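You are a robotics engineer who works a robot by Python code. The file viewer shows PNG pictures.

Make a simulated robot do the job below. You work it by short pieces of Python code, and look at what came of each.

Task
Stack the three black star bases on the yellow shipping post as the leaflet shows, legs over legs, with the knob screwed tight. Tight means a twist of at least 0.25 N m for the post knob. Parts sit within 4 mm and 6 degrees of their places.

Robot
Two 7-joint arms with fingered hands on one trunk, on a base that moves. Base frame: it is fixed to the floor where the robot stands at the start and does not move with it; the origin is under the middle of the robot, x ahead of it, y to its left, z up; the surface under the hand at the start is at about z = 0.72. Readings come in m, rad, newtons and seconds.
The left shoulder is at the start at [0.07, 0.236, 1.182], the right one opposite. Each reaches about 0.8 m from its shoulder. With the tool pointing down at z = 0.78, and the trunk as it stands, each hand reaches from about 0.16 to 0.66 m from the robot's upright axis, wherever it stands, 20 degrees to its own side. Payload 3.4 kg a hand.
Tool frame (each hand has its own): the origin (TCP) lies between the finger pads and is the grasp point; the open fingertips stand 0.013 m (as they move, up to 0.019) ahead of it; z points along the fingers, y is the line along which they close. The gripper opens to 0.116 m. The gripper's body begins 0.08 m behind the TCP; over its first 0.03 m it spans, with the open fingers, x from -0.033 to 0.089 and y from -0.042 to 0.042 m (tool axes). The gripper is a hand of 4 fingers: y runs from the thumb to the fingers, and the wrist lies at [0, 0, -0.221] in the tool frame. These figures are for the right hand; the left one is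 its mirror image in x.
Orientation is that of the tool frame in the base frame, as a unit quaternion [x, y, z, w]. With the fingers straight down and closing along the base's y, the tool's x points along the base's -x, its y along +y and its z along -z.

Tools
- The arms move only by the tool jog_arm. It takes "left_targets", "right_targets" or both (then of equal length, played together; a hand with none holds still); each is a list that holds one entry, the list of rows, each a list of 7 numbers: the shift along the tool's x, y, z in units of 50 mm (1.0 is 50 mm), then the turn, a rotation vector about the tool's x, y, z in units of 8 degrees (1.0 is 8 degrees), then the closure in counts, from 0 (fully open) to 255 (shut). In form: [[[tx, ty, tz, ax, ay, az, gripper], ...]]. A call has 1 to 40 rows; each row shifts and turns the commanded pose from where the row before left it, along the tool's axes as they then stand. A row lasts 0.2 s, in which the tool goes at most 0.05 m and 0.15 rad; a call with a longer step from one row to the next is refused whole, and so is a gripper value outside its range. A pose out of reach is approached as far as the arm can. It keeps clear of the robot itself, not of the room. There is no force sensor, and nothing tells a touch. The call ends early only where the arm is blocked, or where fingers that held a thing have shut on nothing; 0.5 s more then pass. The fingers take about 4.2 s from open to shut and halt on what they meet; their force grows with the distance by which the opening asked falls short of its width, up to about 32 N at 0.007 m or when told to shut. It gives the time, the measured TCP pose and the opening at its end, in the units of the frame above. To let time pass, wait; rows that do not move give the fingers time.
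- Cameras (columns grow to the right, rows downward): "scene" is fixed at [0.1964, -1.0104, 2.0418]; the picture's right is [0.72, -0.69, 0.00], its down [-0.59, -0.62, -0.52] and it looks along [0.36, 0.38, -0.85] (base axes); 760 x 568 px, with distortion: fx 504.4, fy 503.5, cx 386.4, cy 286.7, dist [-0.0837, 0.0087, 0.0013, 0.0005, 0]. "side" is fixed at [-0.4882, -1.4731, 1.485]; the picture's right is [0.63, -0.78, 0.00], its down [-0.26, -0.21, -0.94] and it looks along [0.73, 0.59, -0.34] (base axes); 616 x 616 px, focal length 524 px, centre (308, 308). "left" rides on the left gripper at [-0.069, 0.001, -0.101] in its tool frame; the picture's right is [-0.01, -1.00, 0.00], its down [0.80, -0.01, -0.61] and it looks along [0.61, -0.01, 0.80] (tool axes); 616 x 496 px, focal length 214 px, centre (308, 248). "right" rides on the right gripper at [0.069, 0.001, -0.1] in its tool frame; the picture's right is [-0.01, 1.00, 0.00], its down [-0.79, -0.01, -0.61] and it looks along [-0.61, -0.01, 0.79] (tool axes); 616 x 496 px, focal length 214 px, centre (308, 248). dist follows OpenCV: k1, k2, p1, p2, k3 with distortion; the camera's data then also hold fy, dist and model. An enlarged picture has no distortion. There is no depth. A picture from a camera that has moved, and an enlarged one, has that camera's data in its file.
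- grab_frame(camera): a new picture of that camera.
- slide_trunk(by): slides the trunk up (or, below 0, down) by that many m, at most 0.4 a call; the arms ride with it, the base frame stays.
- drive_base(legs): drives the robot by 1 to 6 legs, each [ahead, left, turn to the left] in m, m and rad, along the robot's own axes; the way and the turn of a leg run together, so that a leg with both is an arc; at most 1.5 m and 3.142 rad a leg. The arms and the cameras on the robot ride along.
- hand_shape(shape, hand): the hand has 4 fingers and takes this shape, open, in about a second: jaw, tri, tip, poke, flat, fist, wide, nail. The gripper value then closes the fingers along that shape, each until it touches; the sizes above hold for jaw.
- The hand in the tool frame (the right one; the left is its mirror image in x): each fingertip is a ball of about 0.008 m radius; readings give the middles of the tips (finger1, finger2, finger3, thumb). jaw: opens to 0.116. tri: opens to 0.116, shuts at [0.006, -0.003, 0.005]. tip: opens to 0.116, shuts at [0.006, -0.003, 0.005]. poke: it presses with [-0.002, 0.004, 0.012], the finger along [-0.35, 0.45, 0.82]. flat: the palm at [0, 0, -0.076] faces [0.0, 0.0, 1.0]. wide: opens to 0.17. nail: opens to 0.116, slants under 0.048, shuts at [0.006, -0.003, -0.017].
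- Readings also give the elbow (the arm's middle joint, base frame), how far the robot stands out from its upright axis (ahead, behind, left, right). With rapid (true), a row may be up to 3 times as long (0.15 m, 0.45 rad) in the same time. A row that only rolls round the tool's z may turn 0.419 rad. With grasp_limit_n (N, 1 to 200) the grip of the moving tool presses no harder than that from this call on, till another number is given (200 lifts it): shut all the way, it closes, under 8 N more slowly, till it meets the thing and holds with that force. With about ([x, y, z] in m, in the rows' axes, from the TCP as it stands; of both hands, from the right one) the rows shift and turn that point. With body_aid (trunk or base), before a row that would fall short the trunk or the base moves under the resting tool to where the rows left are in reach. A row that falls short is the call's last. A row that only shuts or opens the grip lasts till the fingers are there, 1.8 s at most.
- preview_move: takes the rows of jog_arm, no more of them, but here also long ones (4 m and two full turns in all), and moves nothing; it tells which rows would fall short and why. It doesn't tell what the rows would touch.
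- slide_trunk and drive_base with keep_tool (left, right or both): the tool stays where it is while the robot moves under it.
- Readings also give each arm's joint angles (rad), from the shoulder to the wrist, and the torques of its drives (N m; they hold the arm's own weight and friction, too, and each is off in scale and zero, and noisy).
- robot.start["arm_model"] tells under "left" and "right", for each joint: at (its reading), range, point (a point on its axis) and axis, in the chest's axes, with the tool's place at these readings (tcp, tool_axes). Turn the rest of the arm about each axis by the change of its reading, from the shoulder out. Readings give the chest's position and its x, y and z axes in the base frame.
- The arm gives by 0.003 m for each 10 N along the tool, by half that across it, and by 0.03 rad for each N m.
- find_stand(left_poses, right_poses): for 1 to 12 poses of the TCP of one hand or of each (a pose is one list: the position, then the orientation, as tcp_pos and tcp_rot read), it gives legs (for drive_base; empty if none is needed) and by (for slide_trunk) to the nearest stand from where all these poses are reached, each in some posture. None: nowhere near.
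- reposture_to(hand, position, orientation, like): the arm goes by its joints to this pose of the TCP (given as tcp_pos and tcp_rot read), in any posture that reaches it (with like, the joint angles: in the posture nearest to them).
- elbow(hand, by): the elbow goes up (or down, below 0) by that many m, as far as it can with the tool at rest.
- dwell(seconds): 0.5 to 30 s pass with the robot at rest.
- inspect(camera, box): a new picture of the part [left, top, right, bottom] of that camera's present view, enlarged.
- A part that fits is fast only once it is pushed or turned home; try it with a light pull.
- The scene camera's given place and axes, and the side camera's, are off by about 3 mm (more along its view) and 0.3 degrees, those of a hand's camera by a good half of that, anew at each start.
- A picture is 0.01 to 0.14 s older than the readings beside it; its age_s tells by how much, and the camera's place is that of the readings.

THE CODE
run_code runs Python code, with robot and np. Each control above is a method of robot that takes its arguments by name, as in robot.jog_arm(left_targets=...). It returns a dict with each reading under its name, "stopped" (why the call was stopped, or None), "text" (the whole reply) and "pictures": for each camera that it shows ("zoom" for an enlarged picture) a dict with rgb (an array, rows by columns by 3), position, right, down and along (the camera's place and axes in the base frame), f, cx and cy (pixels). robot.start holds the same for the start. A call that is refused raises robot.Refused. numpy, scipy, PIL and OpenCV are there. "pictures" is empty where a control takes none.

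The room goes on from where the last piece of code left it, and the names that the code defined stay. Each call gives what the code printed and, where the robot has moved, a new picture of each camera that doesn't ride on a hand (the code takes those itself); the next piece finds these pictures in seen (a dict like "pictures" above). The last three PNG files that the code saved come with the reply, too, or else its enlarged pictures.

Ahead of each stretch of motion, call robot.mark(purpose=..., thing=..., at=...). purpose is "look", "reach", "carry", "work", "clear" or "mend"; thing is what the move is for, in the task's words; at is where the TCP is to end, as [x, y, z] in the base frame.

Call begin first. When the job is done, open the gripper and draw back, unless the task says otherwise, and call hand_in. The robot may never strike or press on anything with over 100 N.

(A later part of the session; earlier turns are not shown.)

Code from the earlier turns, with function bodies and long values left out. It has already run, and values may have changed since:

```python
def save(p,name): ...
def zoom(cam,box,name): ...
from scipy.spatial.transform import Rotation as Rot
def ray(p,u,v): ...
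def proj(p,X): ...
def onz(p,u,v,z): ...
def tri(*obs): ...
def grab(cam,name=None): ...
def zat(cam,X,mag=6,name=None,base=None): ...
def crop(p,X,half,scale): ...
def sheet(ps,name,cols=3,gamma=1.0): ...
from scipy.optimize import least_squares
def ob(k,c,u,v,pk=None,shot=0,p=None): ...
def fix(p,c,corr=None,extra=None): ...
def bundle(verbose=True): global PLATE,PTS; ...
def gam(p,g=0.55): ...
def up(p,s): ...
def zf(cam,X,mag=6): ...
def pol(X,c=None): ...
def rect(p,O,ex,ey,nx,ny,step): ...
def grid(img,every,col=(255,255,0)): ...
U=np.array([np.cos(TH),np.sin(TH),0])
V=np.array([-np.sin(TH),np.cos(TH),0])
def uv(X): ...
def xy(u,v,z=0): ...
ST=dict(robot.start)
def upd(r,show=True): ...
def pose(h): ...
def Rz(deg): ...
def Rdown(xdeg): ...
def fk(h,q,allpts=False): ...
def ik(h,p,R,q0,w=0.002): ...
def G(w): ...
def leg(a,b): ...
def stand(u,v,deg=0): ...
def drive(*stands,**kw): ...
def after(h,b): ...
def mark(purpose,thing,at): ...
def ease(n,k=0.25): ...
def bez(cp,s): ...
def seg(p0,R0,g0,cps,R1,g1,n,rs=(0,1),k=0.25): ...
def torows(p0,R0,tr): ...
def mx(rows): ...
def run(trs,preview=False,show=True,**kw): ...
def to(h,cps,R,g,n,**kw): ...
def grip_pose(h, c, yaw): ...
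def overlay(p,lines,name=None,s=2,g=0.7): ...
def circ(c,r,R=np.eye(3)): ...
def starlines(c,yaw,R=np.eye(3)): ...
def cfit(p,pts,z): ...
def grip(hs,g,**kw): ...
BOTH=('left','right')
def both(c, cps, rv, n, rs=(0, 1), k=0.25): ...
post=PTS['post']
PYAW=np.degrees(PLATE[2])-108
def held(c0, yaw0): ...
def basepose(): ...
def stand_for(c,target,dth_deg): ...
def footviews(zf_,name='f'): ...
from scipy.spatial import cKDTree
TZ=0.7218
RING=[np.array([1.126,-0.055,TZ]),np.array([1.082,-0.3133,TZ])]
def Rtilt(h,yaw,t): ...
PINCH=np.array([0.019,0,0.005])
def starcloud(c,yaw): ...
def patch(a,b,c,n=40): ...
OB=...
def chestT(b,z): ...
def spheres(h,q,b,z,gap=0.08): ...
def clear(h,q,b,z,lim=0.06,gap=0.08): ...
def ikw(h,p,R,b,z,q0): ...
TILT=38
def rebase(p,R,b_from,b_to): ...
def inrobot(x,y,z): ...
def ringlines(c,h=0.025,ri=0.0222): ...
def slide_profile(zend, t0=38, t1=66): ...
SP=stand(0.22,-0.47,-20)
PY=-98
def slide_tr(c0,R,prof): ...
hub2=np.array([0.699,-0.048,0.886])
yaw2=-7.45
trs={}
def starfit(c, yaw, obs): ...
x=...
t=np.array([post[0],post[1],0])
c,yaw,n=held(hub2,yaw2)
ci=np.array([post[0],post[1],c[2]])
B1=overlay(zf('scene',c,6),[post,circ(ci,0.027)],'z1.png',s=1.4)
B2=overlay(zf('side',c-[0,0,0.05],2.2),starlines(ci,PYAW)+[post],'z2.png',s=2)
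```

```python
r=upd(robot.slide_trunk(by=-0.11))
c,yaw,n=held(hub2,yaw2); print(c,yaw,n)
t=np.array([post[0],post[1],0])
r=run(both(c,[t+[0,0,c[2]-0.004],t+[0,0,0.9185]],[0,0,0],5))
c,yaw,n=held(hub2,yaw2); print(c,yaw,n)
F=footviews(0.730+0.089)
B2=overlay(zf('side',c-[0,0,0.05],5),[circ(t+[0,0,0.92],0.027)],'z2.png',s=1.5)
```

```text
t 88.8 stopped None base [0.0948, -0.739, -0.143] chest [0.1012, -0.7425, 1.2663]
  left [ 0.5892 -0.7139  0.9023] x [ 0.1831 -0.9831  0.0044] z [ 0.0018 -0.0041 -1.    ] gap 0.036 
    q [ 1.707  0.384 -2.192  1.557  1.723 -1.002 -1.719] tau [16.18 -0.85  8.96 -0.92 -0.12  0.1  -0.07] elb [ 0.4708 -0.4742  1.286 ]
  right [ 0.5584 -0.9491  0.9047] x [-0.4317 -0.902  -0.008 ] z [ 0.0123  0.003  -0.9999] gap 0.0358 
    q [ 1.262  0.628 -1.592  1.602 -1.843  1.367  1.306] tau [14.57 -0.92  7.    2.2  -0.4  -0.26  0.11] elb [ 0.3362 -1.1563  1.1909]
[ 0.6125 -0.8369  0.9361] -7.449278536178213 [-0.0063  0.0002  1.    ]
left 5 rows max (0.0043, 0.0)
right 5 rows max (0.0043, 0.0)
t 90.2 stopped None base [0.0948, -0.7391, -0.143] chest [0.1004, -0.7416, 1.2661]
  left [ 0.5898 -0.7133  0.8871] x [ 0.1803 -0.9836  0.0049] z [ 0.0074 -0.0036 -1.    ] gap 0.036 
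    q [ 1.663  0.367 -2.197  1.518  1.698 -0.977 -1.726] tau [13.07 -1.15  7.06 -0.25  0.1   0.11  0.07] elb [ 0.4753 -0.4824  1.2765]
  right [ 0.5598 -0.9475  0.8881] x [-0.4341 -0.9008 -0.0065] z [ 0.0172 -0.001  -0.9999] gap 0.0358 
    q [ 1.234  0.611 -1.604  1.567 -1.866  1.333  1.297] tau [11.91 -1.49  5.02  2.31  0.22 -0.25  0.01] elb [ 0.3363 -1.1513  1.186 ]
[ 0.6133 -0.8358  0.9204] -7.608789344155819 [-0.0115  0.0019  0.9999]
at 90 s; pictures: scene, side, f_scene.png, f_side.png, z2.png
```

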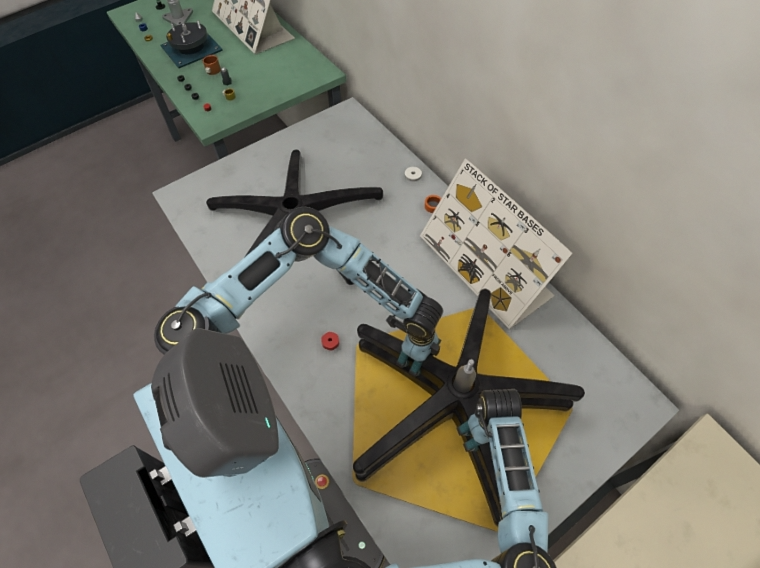

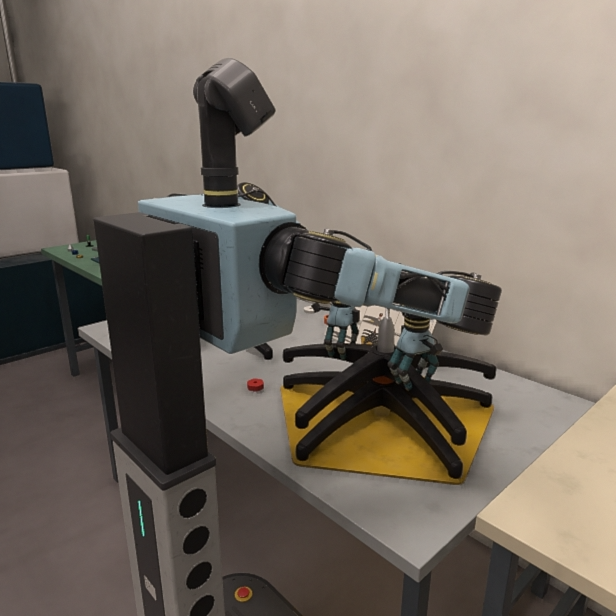

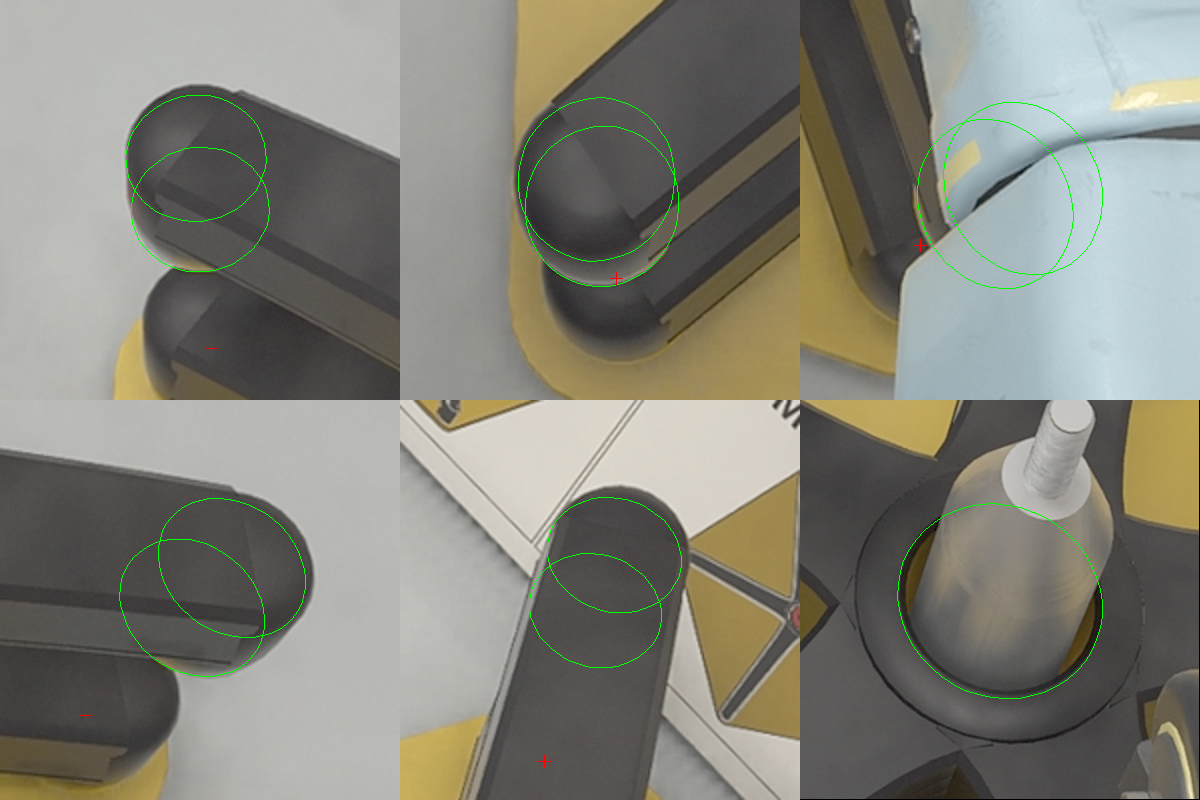

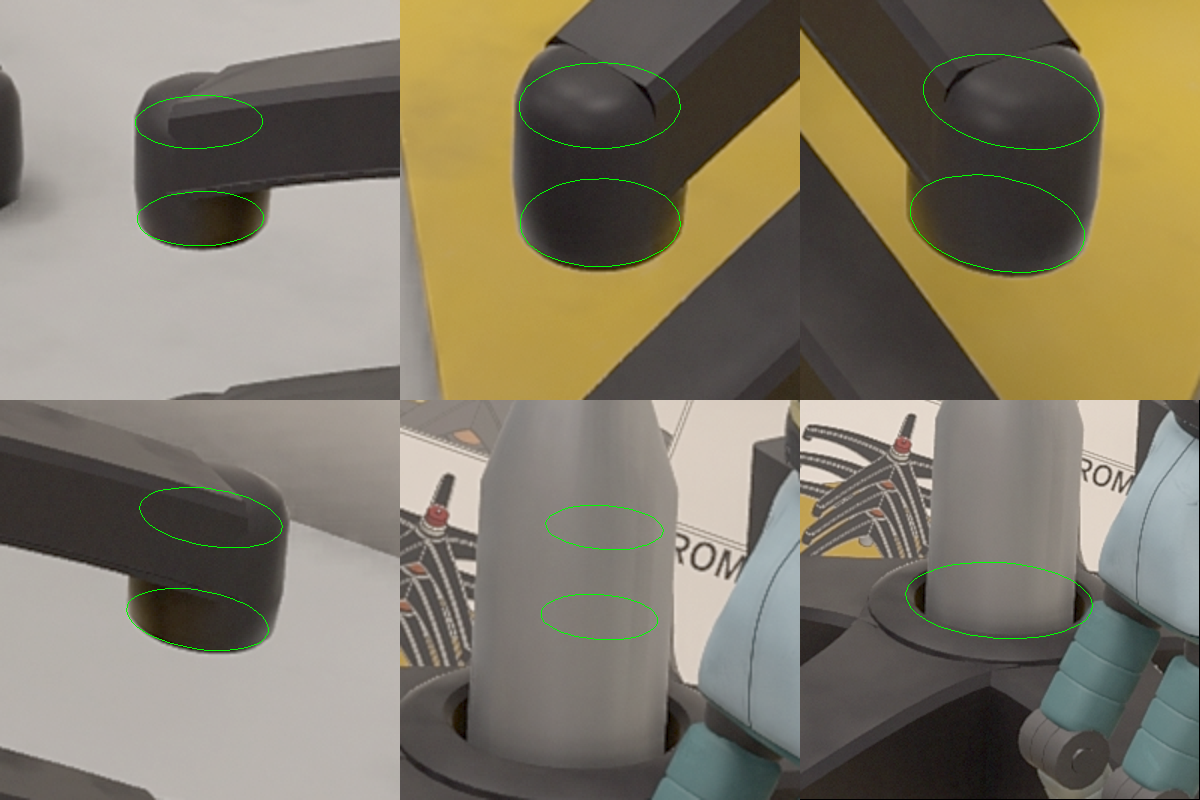

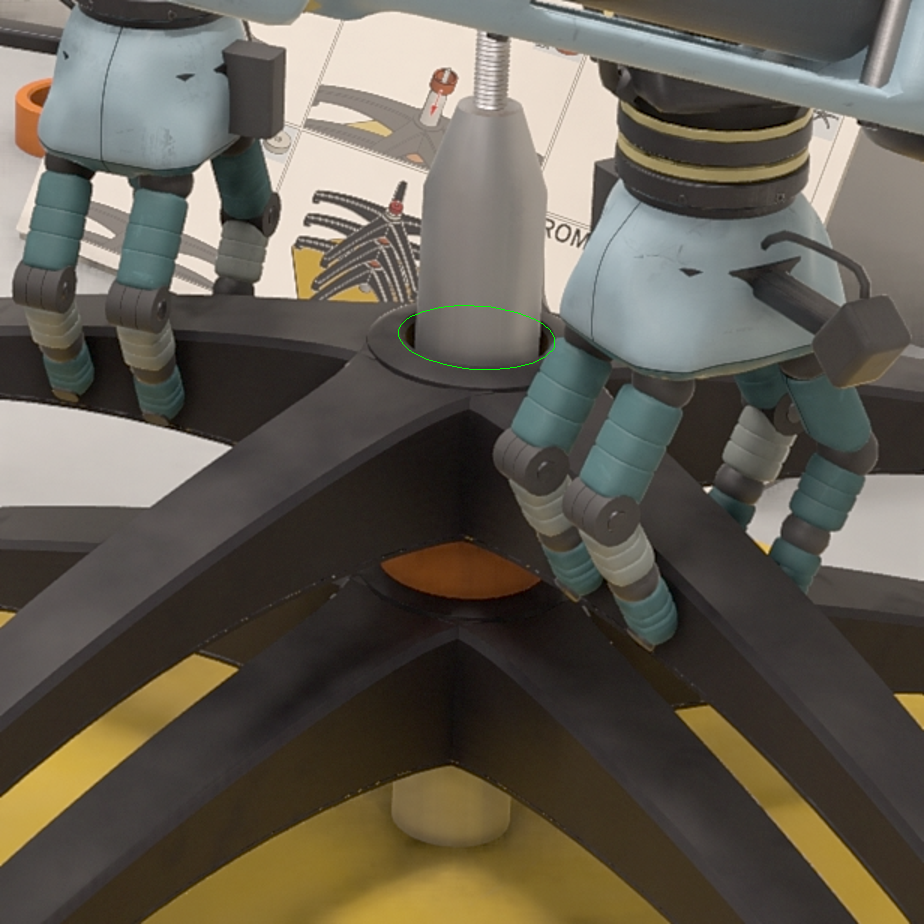

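```python
OB['star2']=starcloud([post[0],post[1],0.919],PYAW); TREES={k:cKDTree(v) for k,v in OB.items()}
RING[1]=np.array([1.0815,-0.3135,TZ])
for (su,sv,sh),yaw,z in [((0.315,-0.30,-27),-30,1.12),((0.315,-0.27,-27),-40,1.12),((0.315,-0.25,-27),-50,1.12),((0.315,-0.27,-27),-50,1.09),((0.315,-0.32,-27),-40,1.10)]:
    b=stand(su,sv,sh); R=Rtilt('left',yaw-8,TILT); p=RING[1]+[0,0,0.017]-R@PINCH
    for q0 in([1.3,0.9,-1.9,0.8,-1.3,0.4,-1.6],[1.3,0.9,-1.9,0.8,1.8,-0.4,1.5]):
        q,e=ikw('left',p,R,b,z,q0); t,Rc=chestT(b,z)
        print(su,sv,sh,yaw,z,np.round(q,2),round(e,4),uv(t+Rc@fk('left',q,True)[2][3]),clear('left',q,b,z,0.05,0.074))
```

```text
0.315 -0.3 -27 -30 1.12 [ 1.25  0.89 -1.75  0.78 -1.16  0.49 -1.93] 0.0 [ 0.7368 -0.0319  1.0542] [('cam', 'leaflet', 0.04), ('fing', 'leaflet', 0.024), ('fing', 'table', 0.008)]
0.315 -0.3 -27 -30 1.12 [ 1.24  0.89 -1.74  0.78  1.97 -0.49  1.21] 0.0 [ 0.7366 -0.0318  1.0536] [('cam', 'leaflet', 0.04), ('fing', 'leaflet', 0.024), ('fing', 'table', 0.008)]
0.315 -0.27 -27 -40 1.12 [ 1.19  0.79 -1.6   0.62 -1.04  0.61 -2.27] 0.0001 [ 0.7407 -0.027   1.0411] [('cam', 'leaflet', 0.049), ('fing', 'leaflet', 0.021), ('fing', 'table', 0.008)]
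0.315 -0.27 -27 -40 1.12 [ 1.19  0.79 -1.59  0.62  2.09 -0.61  0.87] 0.0001 [ 0.7406 -0.0271  1.0405] [('cam', 'leaflet', 0.049), ('fing', 'leaflet', 0.021), ('fing', 'table', 0.008)]
0.315 -0.25 -27 -50 1.12 [ 1.18  0.58 -1.47  0.23 -0.9   0.82 -2.68] 0.0015 [ 0.7451 -0.0639  1.03  ] [('cam', 'leaflet', 0.048), ('fing', 'leaflet', 0.022), ('fing', 'table', 0.008)]
0.315 -0.25 -27 -50 1.12 [ 1.18  0.57 -1.45  0.23  2.22 -0.82  0.46] 0.0017 [ 0.7451 -0.0642  1.0299] [('cam', 'leaflet', 0.048), ('fing', 'leaflet', 0.022), ('fing', 'table', 0.008)]
0.315 -0.27 -27 -50 1.09 [ 1.23  0.77 -1.53  0.51 -0.96  0.8  -2.54] 0.0001 [ 0.7448 -0.0344  1.0191] [('cam', 'leaflet', 0.049), ('fing', 'leaflet', 0.022), ('fing', 'table', 0.008)]
0.315 -0.27 -27 -50 1.09 [ 1.23  0.76 -1.51  0.51  2.17 -0.8   0.6 ] 0.0001 [ 0.7448 -0.0348  1.0186] [('cam', 'leaflet', 0.049), ('fing', 'leaflet', 0.022), ('fing', 'table', 0.008)]
0.315 -0.32 -27 -40 1.1 [ 1.21  0.91 -1.58  0.67 -0.99  0.67 -2.35] 0.0001 [ 0.7343 -0.0466  1.0323] [('cam', 'leaflet', 0.049), ('fing', 'leaflet', 0.021), ('fing', 'table', 0.008)]
0.315 -0.32 -27 -40 1.1 [ 1.2   0.91 -1.57  0.67  2.14 -0.67  0.79] 0.0001 [ 0.7342 -0.0467  1.0317] [('cam', 'leaflet', 0.049), ('fing', 'leaflet', 0.021), ('fing', 'table', 0.008)]
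at 90 s; pictures: none, as the robot has not moved
```

```python
RYAW=-35-8; SR=stand(0.315,-0.29,-27); DZ=0.15
Rg=Rtilt('left',RYAW,TILT); pg=RING[1]+[0,0,0.017]-Rg@PINCH
back=np.array([np.cos(np.radians(RYAW)),np.sin(np.radians(RYAW)),0])
pre=pg+[0,0,0.085+DZ]-0.04*back+0.02*V
pl,Rl=rebase(pre,Rg,SR,basepose()); print(uv(pl),uv(pre))
def seg_roll(p0,R0,g0,cps,R1,g1,n,ccw,rs=(0,1),k=0.1):
    # swing of the tool axis plus a roll in a chosen sense (ccw seen from above)
    z0,z1=R0[:,2],R1[:,2]; ax=np.cross(z0,z1); sw=ax/np.linalg.norm(ax)*np.arccos(np.clip(z0@z1,-1,1))
    M=(Rot.from_rotvec(sw).as_matrix()@R0).T@R1; a=np.arctan2(M[1,0],M[0,0])
    if ccw and a>0: a-=2*np.pi
    if (not ccw) and a<0: a+=2*np.pi
    print('roll',np.degrees(a))
    s=ease(n,k); ps=bez([p0]+list(cps),s); out=[]
    for i in range(n):
        f=np.clip((s[i]-rs[0])/(rs[1]-rs[0]),0,1)
        out.append((ps[i],Rot.from_rotvec(sw*f).as_matrix()@R0@Rot.from_euler('z',a*f).as_matrix(),g0+(g1-g0)*min(1,(i+1)/(0.8*n))))
    return out
def plan():
    p0,R0=pose('left'); p1,R1=pose('right'); pr=inrobot(0.36,-0.14,0.975+DZ); g=G(0.06)
    l=[(p0+[0,0,z],R0,g) for z in(0.012,0.035,0.06)]
    l+=seg_roll(l[-1][0],R0,g,[p0+[0,0,0.11],pl],Rl,G(0.076),31,True,k=0.03)
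    rr=[(p1+[0,0,z],R1,g) for z in(0.012,0.035,0.06)]
    rr+=seg(rr[-1][0],R1,g,[p1+[0,0,0.12],pr],R1,G(0.075),31,k=0.03)
    return {'left':l,'right':rr}
r=run(plan(),preview=True)
if 'every row is in reach' in r['text']:
    mark('clear','second star base',pl)
    r=grip(BOTH,G(0.06))
    r=run(plan())
    mark('reach','second spacer ring',pg)
    r=drive(SR)
    print(uv(np.r_[basepose()[:2],0]),uv(pose('left')[0]),uv(pose('right')[0]))
    q=overlay(fix(grab('left'),'left'),ringlines(RING[1])+[PTS['washer']],'z1.png')
    F=footviews(0.730+0.088)
```

```text
[ 0.8157 -0.2212  0.9894] [ 1.0916 -0.1238  0.9894]
roll -243.29869000371377
left 34 rows max (0.025, 0.141)
right 34 rows max (0.025, 0.0)
every row is in reach
left fingertips at the last pose, as now bent (base frame): [[0.8, -0.313, 0.996], [0.773, -0.303, 0.972], [0.758, -0.353, 0.973], [0.787, -0.36, 0.996]]
right fingertips at the last pose, as now bent (base frame): [[0.4, -0.937, 1.119], [0.414, -0.902, 1.119], [0.463, -0.925, 1.12], [0.444, -0.958, 1.119]]
t 91.5 stopped None base [0.0948, -0.739, -0.143] chest [0.0995, -0.7427, 1.2666]
  left [ 0.5898 -0.7136  0.8844] x [ 0.1803 -0.9836  0.0049] z [ 0.0074 -0.0036 -1.    ] gap 0.0604 
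    q [ 1.656  0.363 -2.197  1.508  1.698 -0.977 -1.73 ] tau [13.51  0.24  6.44 -0.39  0.   -0.2  -0.03] elb [ 0.4736 -0.4826  1.2725]
  right [ 0.5597 -0.9488  0.886 ] x [-0.4341 -0.9008 -0.0076] z [ 0.0161  0.0007 -0.9999] gap 0.0604 
    q [ 1.23   0.607 -1.604  1.559 -1.868  1.328  1.293] tau [12.    0.21  4.57  1.98 -0.1   0.05  0.03] elb [ 0.3359 -1.148   1.185 ]
roll -243.29869000371377
left 34 rows max (0.025, 0.141)
right 34 rows max (0.025, 0.0)
t 99.5 stopped None base [0.0948, -0.739, -0.143] chest [0.0994, -0.7405, 1.2695]
  left [ 0.7772 -0.3292  0.9918] x [-0.7565  0.2174 -0.6168] z [ 0.5925 -0.1714 -0.7871] gap 0.0742 
    q [ 1.63   1.22  -2.     1.21   1.93  -0.579  1.262] tau [10.86 -0.45  7.1  -0.19  0.02  0.43  0.03] elb [ 0.3525 -0.2884  1.264 ]
  right [ 0.4317 -0.928   1.1255] x [-0.4342 -0.9008 -0.0048] z [ 0.0155 -0.0021 -0.9999] gap 0.0743 
    q [ 1.569  0.85  -1.293  2.224 -1.421  1.782  1.691] tau [ 8.9  -0.17  4.2  -0.16 -0.03 -0.03 -0.03] elb [ 0.3057 -1.2021  1.2778]
legs [[0.013977077319911942, 0.44846988907595314, -0.466302364241615]] target [ 0.2716 -0.331  -0.6109]
t 102.9 stopped None base [0.271, -0.3305, -0.612] chest [0.2773, -0.3348, 1.2699]
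  left [ 1.0665 -0.2727  0.9904] x [-0.578   0.5366 -0.6147] z [ 0.4486 -0.4203 -0.7887] gap 0.0742 
    q [ 1.628  1.218 -2.     1.208  1.93  -0.579  1.26 ] tau [10.89 -0.53  7.18 -0.13  0.02  0.42  0.03] elb [ 0.7056 -0.0471  1.2652]
  right [ 0.4879 -0.651   1.125 ] x [-0.7927 -0.6096 -0.0056] z [ 0.0133 -0.0081 -0.9999] gap 0.0743 
    q [ 1.569  0.852 -1.293  2.225 -1.421  1.782  1.691] tau [ 9.34 -0.41  4.21 -0.01 -0.02  0.02  0.02] elb [ 0.2507 -0.8367  1.2773]
[ 0.3144 -0.2896  0.    ] [ 1.0941 -0.1216  0.9904] [ 0.5738 -0.5768  1.125 ]
at 103 s; pictures: scene, side, z1.png, f_scene.png, f_side.png
```

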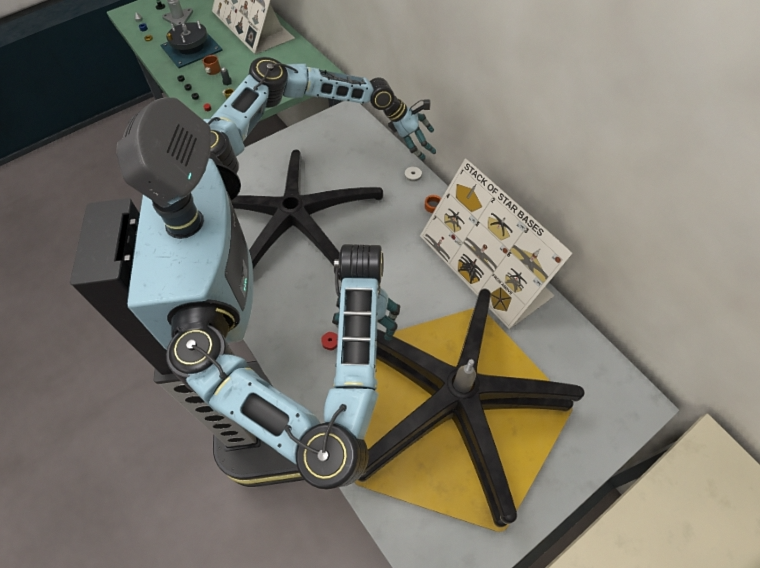

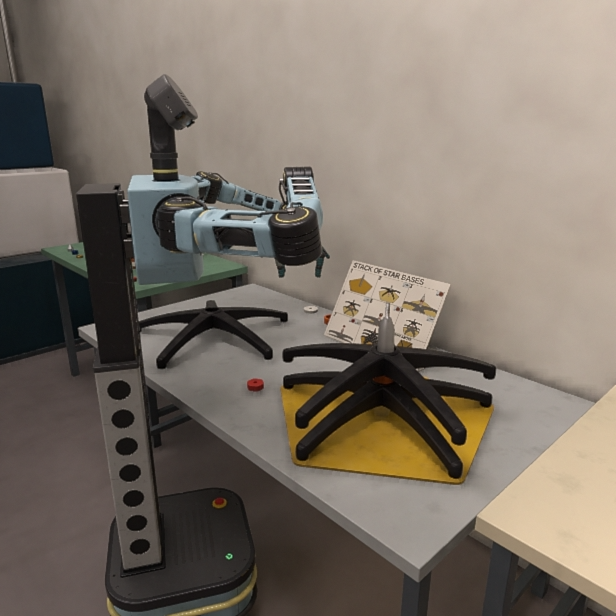

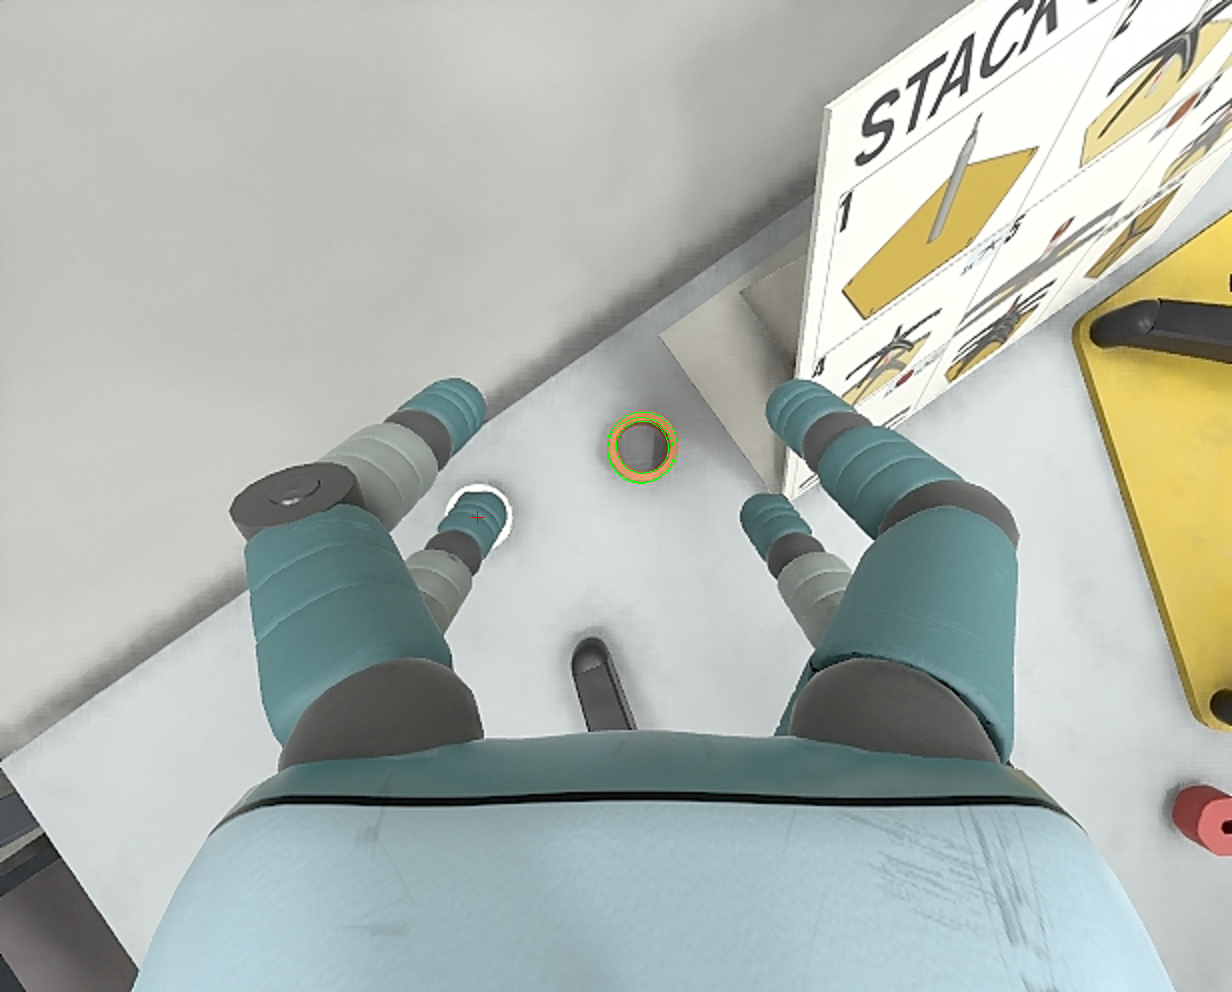

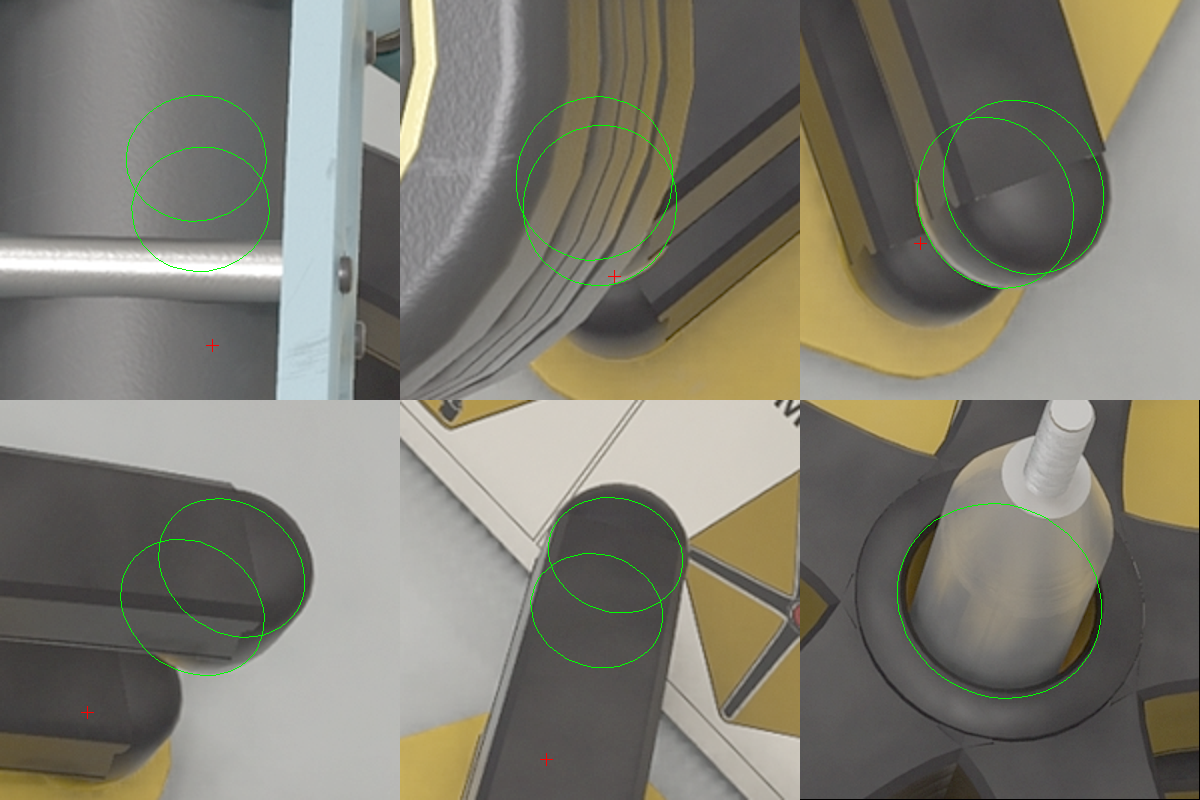

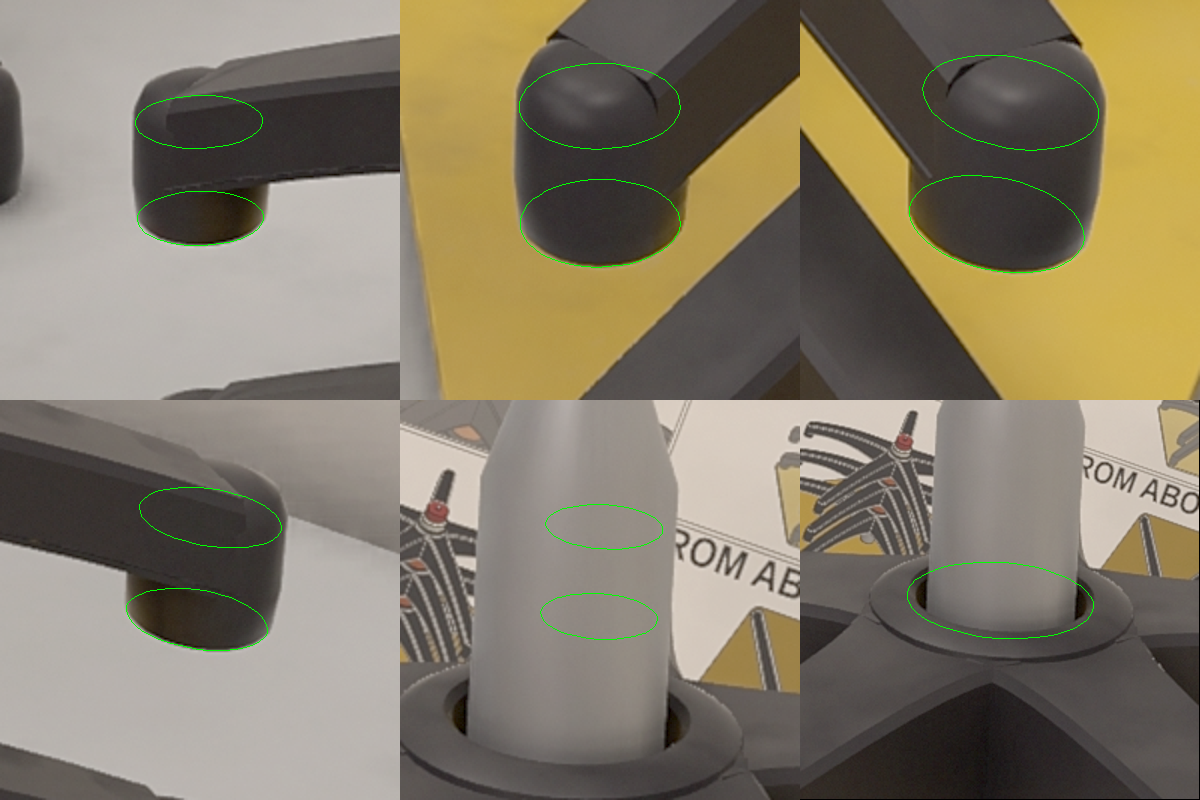

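```python
r=upd(robot.slide_trunk(by=-DZ))
pg=RING[1]+[0,0,0.0165]-Rg@PINCH
trs={'left':to('left',[pg+[0,0,0.05],pg],Rg,G(0.078),6)}
r=run(trs,preview=True)
if 'every row is in reach' in r['text']:
    r=run(trs)
    p,R=pose('left'); print('pinch',p+R@PINCH-RING[1],ST['left_fingertips'])
    q=overlay(fix(grab('left'),'left'),ringlines(RING[1]),'z1.png')
```

```text
t 105.3 stopped None base [0.271, -0.3304, -0.612] chest [0.2755, -0.3358, 1.1208]
  left [ 1.0666 -0.2732  0.8425] x [-0.5744  0.5364 -0.6183] z [ 0.4504 -0.4236 -0.7859] gap 0.0742 
    q [ 1.613  1.22  -1.981  1.208  1.923 -0.581  1.262] tau [ 9.91 -1.18  7.28 -0.69  0.18  0.47 -0.04] elb [ 0.7074 -0.049   1.1172]
  right [ 0.4859 -0.6522  0.9759] x [-0.7927 -0.6096 -0.0081] z [ 0.0146 -0.0056 -0.9999] gap 0.0743 
    q [ 1.562  0.852 -1.288  2.227 -1.424  1.784  1.691] tau [ 8.72 -0.52  3.9  -0.32 -0.12 -0.07 -0.06] elb [ 0.2497 -0.8348  1.1291]
left 6 rows max (0.0217, 0.001)
every row is in reach
left fingertips at the last pose, as now bent (base frame): [[1.133, -0.302, 0.76], [1.111, -0.281, 0.737], [1.05, -0.347, 0.737], [1.071, -0.367, 0.761]]
left 6 rows max (0.0217, 0.001)
t 107.8 stopped None base [0.271, -0.3304, -0.612] chest [0.2767, -0.3365, 1.1213]
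  left [ 1.0903 -0.3221  0.7525] x [-0.5771  0.5361 -0.6161] z [ 0.4501 -0.4207 -0.7877] gap 0.0768 
    q [ 1.271  0.878 -1.801  0.756  2.157 -0.499  1.014] tau [13.15  2.59  5.14 -0.59  0.09  0.38  0.01] elb [ 0.7278 -0.131   1.0552]
  right [ 0.4882 -0.6525  0.9748] x [-0.7927 -0.6096 -0.0056] z [ 0.0133 -0.0081 -0.9999] gap 0.0743 
    q [ 1.56   0.852 -1.29   2.227 -1.426  1.784  1.691] tau [ 9.24 -0.49  3.94 -0.29 -0.03 -0.01  0.  ] elb [ 0.2497 -0.8348  1.1291]
pinch [ 0.0001 -0.0005  0.0151] [[-0.0191, 0.0476, 0.0053], [0.0191, 0.0474, 0.0048], [0.0188, -0.0464, 0.0041], [-0.0193, -0.0467, 0.004]]
at 108 s; pictures: scene, side, z1.png
```

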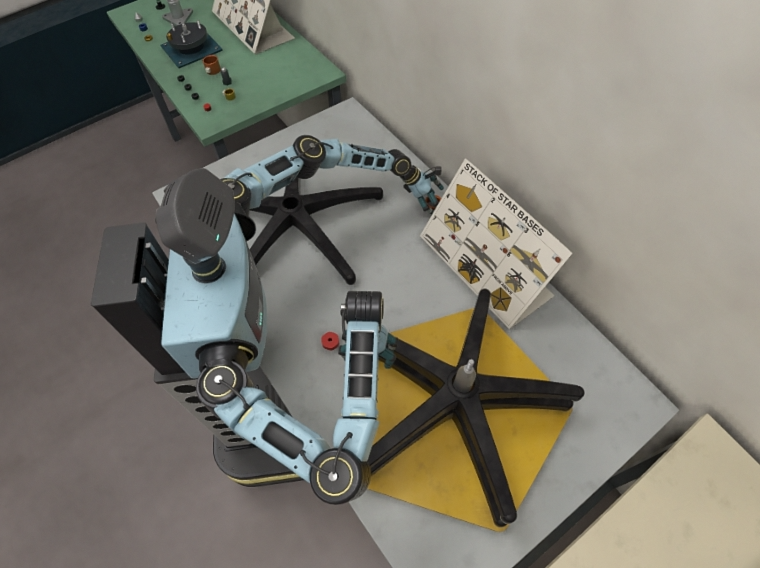

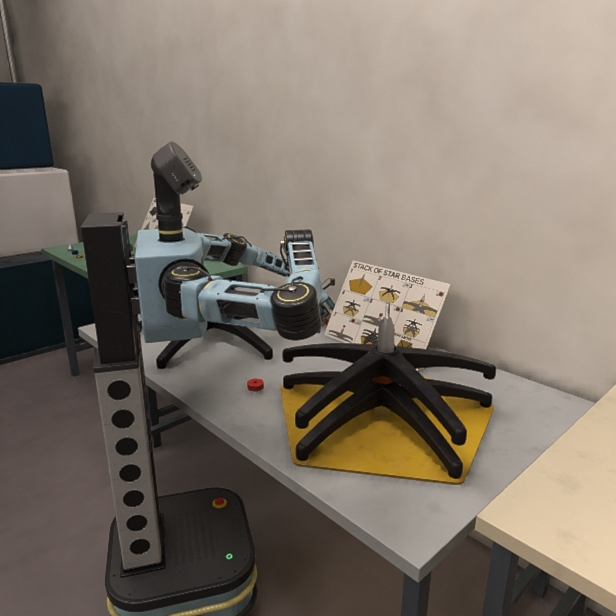

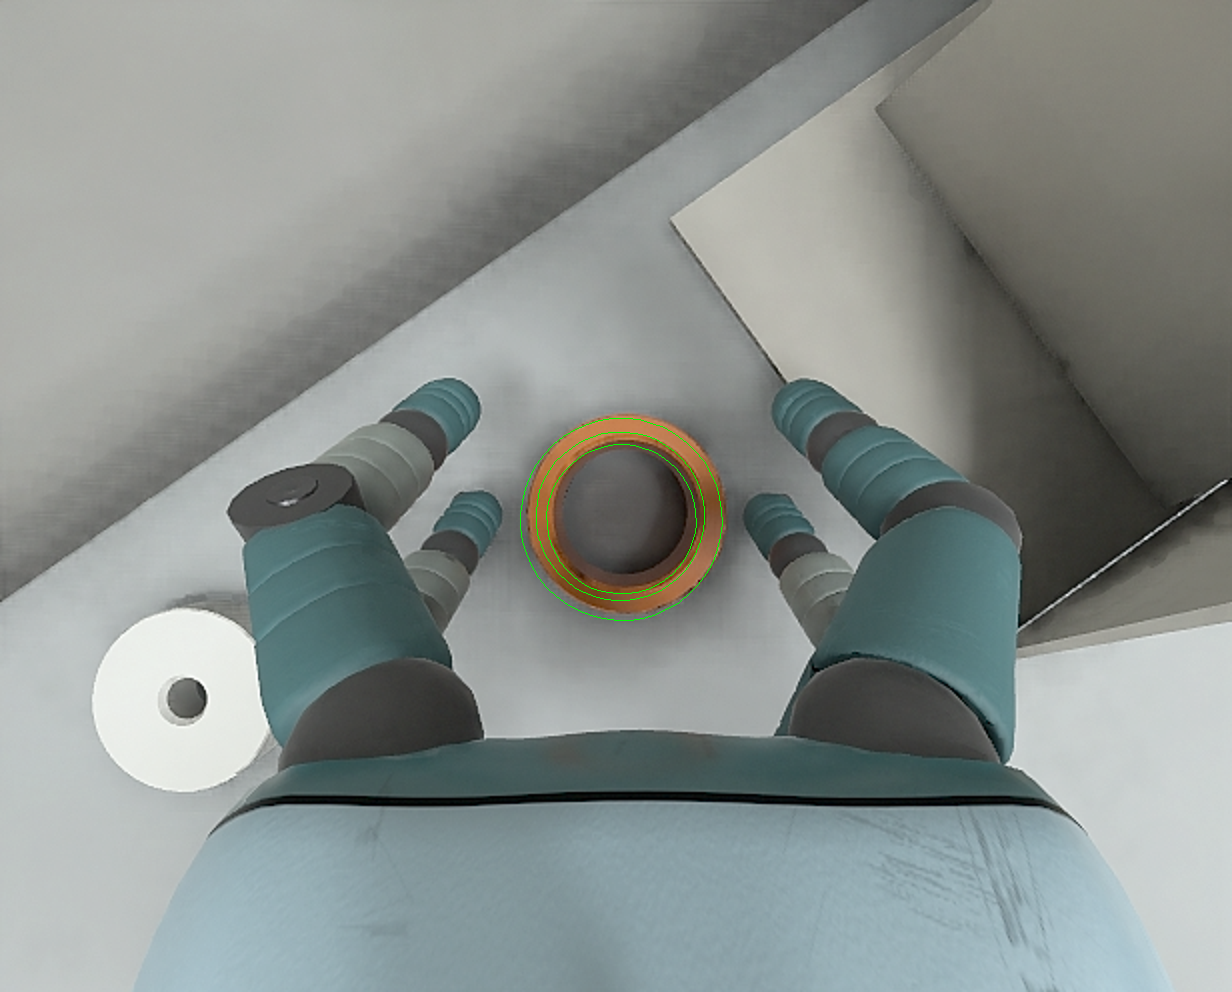

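```python
r=grip(['left'],G(0.052),grasp_limit_n=8)
print(ST['left_fingertips'])
Rp=Rtilt('left',PY,TILT); pp=np.array([post[0],post[1],1.085])-Rp@PINCH
pl,Rl=rebase(pp,Rp,SP,basepose()); print(uv(pl))
p,R=pose('left')
trs={'left':to('left',[p+[0,0,0.14]-0.04*U+0.04*V,xy(0.88,-0.12,1.1),pl+0.2*V+0.03*U,pl],Rl,None,20,rs=(0.2,1),k=0.15)}
def checkpath(h,tr,gap,lim=0.04):
    q=np.array(ST[h+'_joint angles']); b=basepose(); z=ST['chest position'][2]
    for i,(p,R,g) in enumerate(tr):
        q,e=ikw(h,p,R,b,z,q); print(i,uv(p),np.round(q,2),round(e,4),clear(h,q,b,z,lim,gap))
checkpath('left',trs['left'],0.055)
r=run(trs,preview=True)
```

```text
t 109.0 stopped None base [0.271, -0.3304, -0.612] chest [0.2767, -0.3364, 1.1213]
  left [ 1.0901 -0.3222  0.7526] x [-0.5771  0.5361 -0.6161] z [ 0.4501 -0.4207 -0.7877] gap 0.0528 
    q [ 1.271  0.88  -1.801  0.757  2.155 -0.499  1.014] tau [12.99  2.77  5.46 -0.64  0.16  0.32 -0.02] elb [ 0.7278 -0.131   1.0552]
  right [ 0.4882 -0.6524  0.9748] x [-0.7927 -0.6096 -0.0056] z [ 0.0133 -0.0081 -0.9999] gap 0.0743 
    q [ 1.56   0.852 -1.29   2.227 -1.426  1.784  1.691] tau [ 9.17 -0.45  4.06 -0.37 -0.04 -0.01  0.  ] elb [ 0.2497 -0.8348  1.1291]
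[[-0.0191, 0.0326, 0.0048], [0.0188, 0.0359, 0.0042], [0.0192, -0.0363, 0.0051], [-0.0188, -0.0334, 0.004]]
[ 0.7799 -0.6345  1.1006]
0 [ 1.1201 -0.1638  0.7657] [ 1.3   0.9  -1.82  0.79  2.13 -0.51  1.05] 0.0 [('fing', 'leaflet', 0.026), ('fing', 'table', 0.019)]
1 [ 1.1092 -0.1577  0.7922] [ 1.41  1.01 -1.89  0.98  2.02 -0.51  1.19] 0.0 [('fing', 'leaflet', 0.024)]
2 [ 1.0887 -0.1521  0.8311] [ 1.56  1.15 -1.95  1.21  1.83 -0.55  1.39] 0.0 [('fing', 'leaflet', 0.032)]
3 [ 1.0645 -0.1511  0.869 ] [ 1.67  1.28 -1.94  1.42  1.66 -0.64  1.54] 0.0 []
4 [ 1.0379 -0.1553  0.9051] [ 1.75  1.38 -1.91  1.58  1.58 -0.75  1.6 ] 0.0 []
5 [ 1.01   -0.1652  0.939 ] [ 1.82  1.46 -1.86  1.7   1.59 -0.86  1.57] 0.0 []
6 [ 0.9817 -0.181   0.9702] [ 1.87  1.5  -1.82  1.81  1.61 -0.96  1.56] 0.0 []
7 [ 0.9539 -0.2027  0.9982] [ 1.92  1.51 -1.77  1.89  1.64 -1.04  1.56] 0.0 []
8 [ 0.9274 -0.2298  1.0224] [ 1.96  1.49 -1.74  1.96  1.68 -1.1   1.58] 0.0 []
9 [ 0.9029 -0.2616  1.0428] [ 1.99  1.43 -1.71  2.    1.71 -1.13  1.62] 0.0 []
10 [ 0.8808 -0.2972  1.0593] [ 2.01  1.34 -1.69  2.02  1.75 -1.15  1.65] 0.0 []
11 [ 0.8611 -0.3355  1.0724] [ 2.02  1.24 -1.67  2.    1.78 -1.14  1.67] 0.0 []
12 [ 0.8438 -0.3759  1.0823] [ 2.02  1.11 -1.65  1.97  1.81 -1.13  1.69] 0.0 []
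13 [ 0.8287 -0.4177  1.0896] [ 2.01  0.98 -1.64  1.9   1.83 -1.11  1.68] 0.0 []
14 [ 0.8157 -0.4605  1.0947] [ 1.99  0.83 -1.62  1.81  1.86 -1.09  1.65] 0.0 []
15 [ 0.8045 -0.504   1.098 ] [ 1.97  0.68 -1.61  1.69  1.89 -1.09  1.6 ] 0.0 []
16 [ 0.7949 -0.548   1.0998] [ 1.94  0.53 -1.59  1.54  1.92 -1.09  1.52] 0.0 []
17 [ 0.7868 -0.5915  1.1005] [ 1.91  0.37 -1.56  1.35  1.95 -1.11  1.42] 0.0 []
18 [ 0.7821 -0.6204  1.1006] [ 1.89  0.25 -1.55  1.2   1.97 -1.13  1.33] 0.0 []
19 [ 0.7799 -0.6345  1.1006] [ 1.88  0.18 -1.54  1.11  1.98 -1.14  1.28] 0.0 []
left 20 rows max (0.045, 0.076)
every row is in reach
left fingertips at the last pose, as now bent (base frame): [[0.711, -0.765, 1.107], [0.722, -0.736, 1.084], [0.652, -0.718, 1.084], [0.647, -0.747, 1.108]]
at 109 s; pictures: scene, side
```

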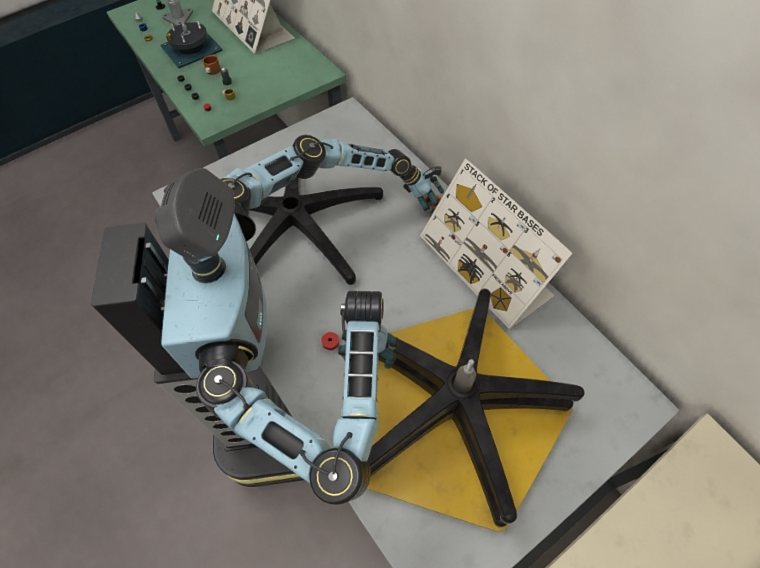

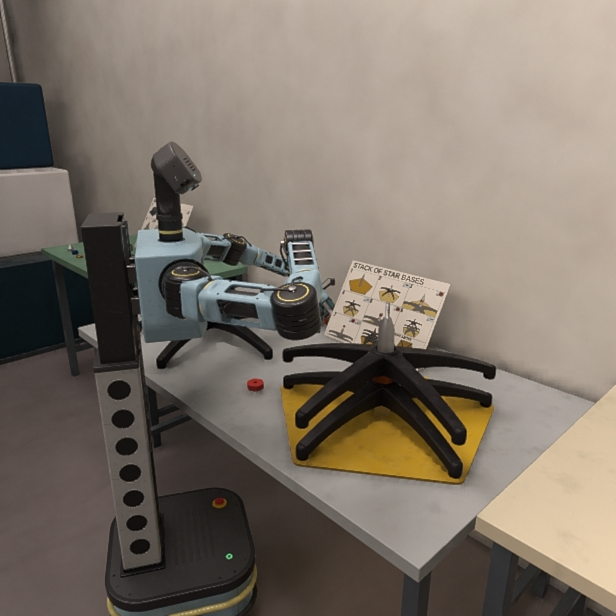

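```python
mark('carry','second spacer ring',[post[0],post[1],0.955])
r=run(trs)
r=drive(SP)
RC=np.array([0.0198,0,0.0043])
p,R=pose('left'); cr=p+R@RC-[0,0,0.016]; print(cr-post)
sheet([overlay(crop(zf(c_,cr),cr,200,1.5),ringlines(cr)+[post],s=1) for c_ in('scene','side')],'z2.png',cols=2)
q=overlay(fix(grab('left'),'left'),ringlines(cr)+[post],'z1.png')
```

```text
left 20 rows max (0.045, 0.076)
t 114.3 stopped None base [0.271, -0.3304, -0.612] chest [0.2756, -0.3361, 1.1205]
  left [ 0.6843 -0.7388  1.0991] x [ 0.2018  0.7635 -0.6135] z [-0.164  -0.5912 -0.7897] gap 0.0526 
    q [ 1.941  0.201 -1.627  1.145  2.077 -1.096  1.283] tau [13.8   1.45  7.15 -1.04  0.16  0.43 -0.02] elb [ 0.6923 -0.3089  1.2165]
  right [ 0.4876 -0.6521  0.9757] x [-0.7927 -0.6096 -0.0081] z [ 0.0146 -0.0056 -0.9999] gap 0.0743 
    q [ 1.564  0.85  -1.286  2.227 -1.421  1.787  1.693] tau [ 9.17 -0.39  3.97 -0.36 -0.04  0.   -0.01] elb [ 0.2535 -0.8325  1.1269]
legs [[-0.014354625442812807, -0.20332191500559232, 0.1240265788907724]] target [ 0.1524 -0.496  -0.4887]
t 121.9 stopped None base [0.1564, -0.5035, -0.49] chest [0.1586, -0.5004, 1.1188]
  left [ 0.6143 -0.8472  1.0982] x [ 0.1051  0.7838 -0.6121] z [-0.0896 -0.6056 -0.7907] gap 0.0522 
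    q [ 1.941  0.202 -1.627  1.147  2.077 -1.098  1.283] tau [14.16  0.83  7.18 -1.58  0.18  0.41 -0.04] elb [ 0.5688 -0.415   1.218 ]
  right [ 0.4078 -0.787   0.9747] x [-0.7111 -0.703  -0.0091] z [ 0.0167 -0.0039 -0.9999] gap 0.0743 
    q [ 1.564  0.85  -1.286  2.227 -1.419  1.787  1.693] tau [ 9.25 -0.25  3.93 -0.63 -0.08 -0.02 -0.05] elb [ 0.1973 -0.9969  1.1248]
[0.0018 0.0023 0.0188]
at 122 s; pictures: scene, side, z2.png, z1.png
```

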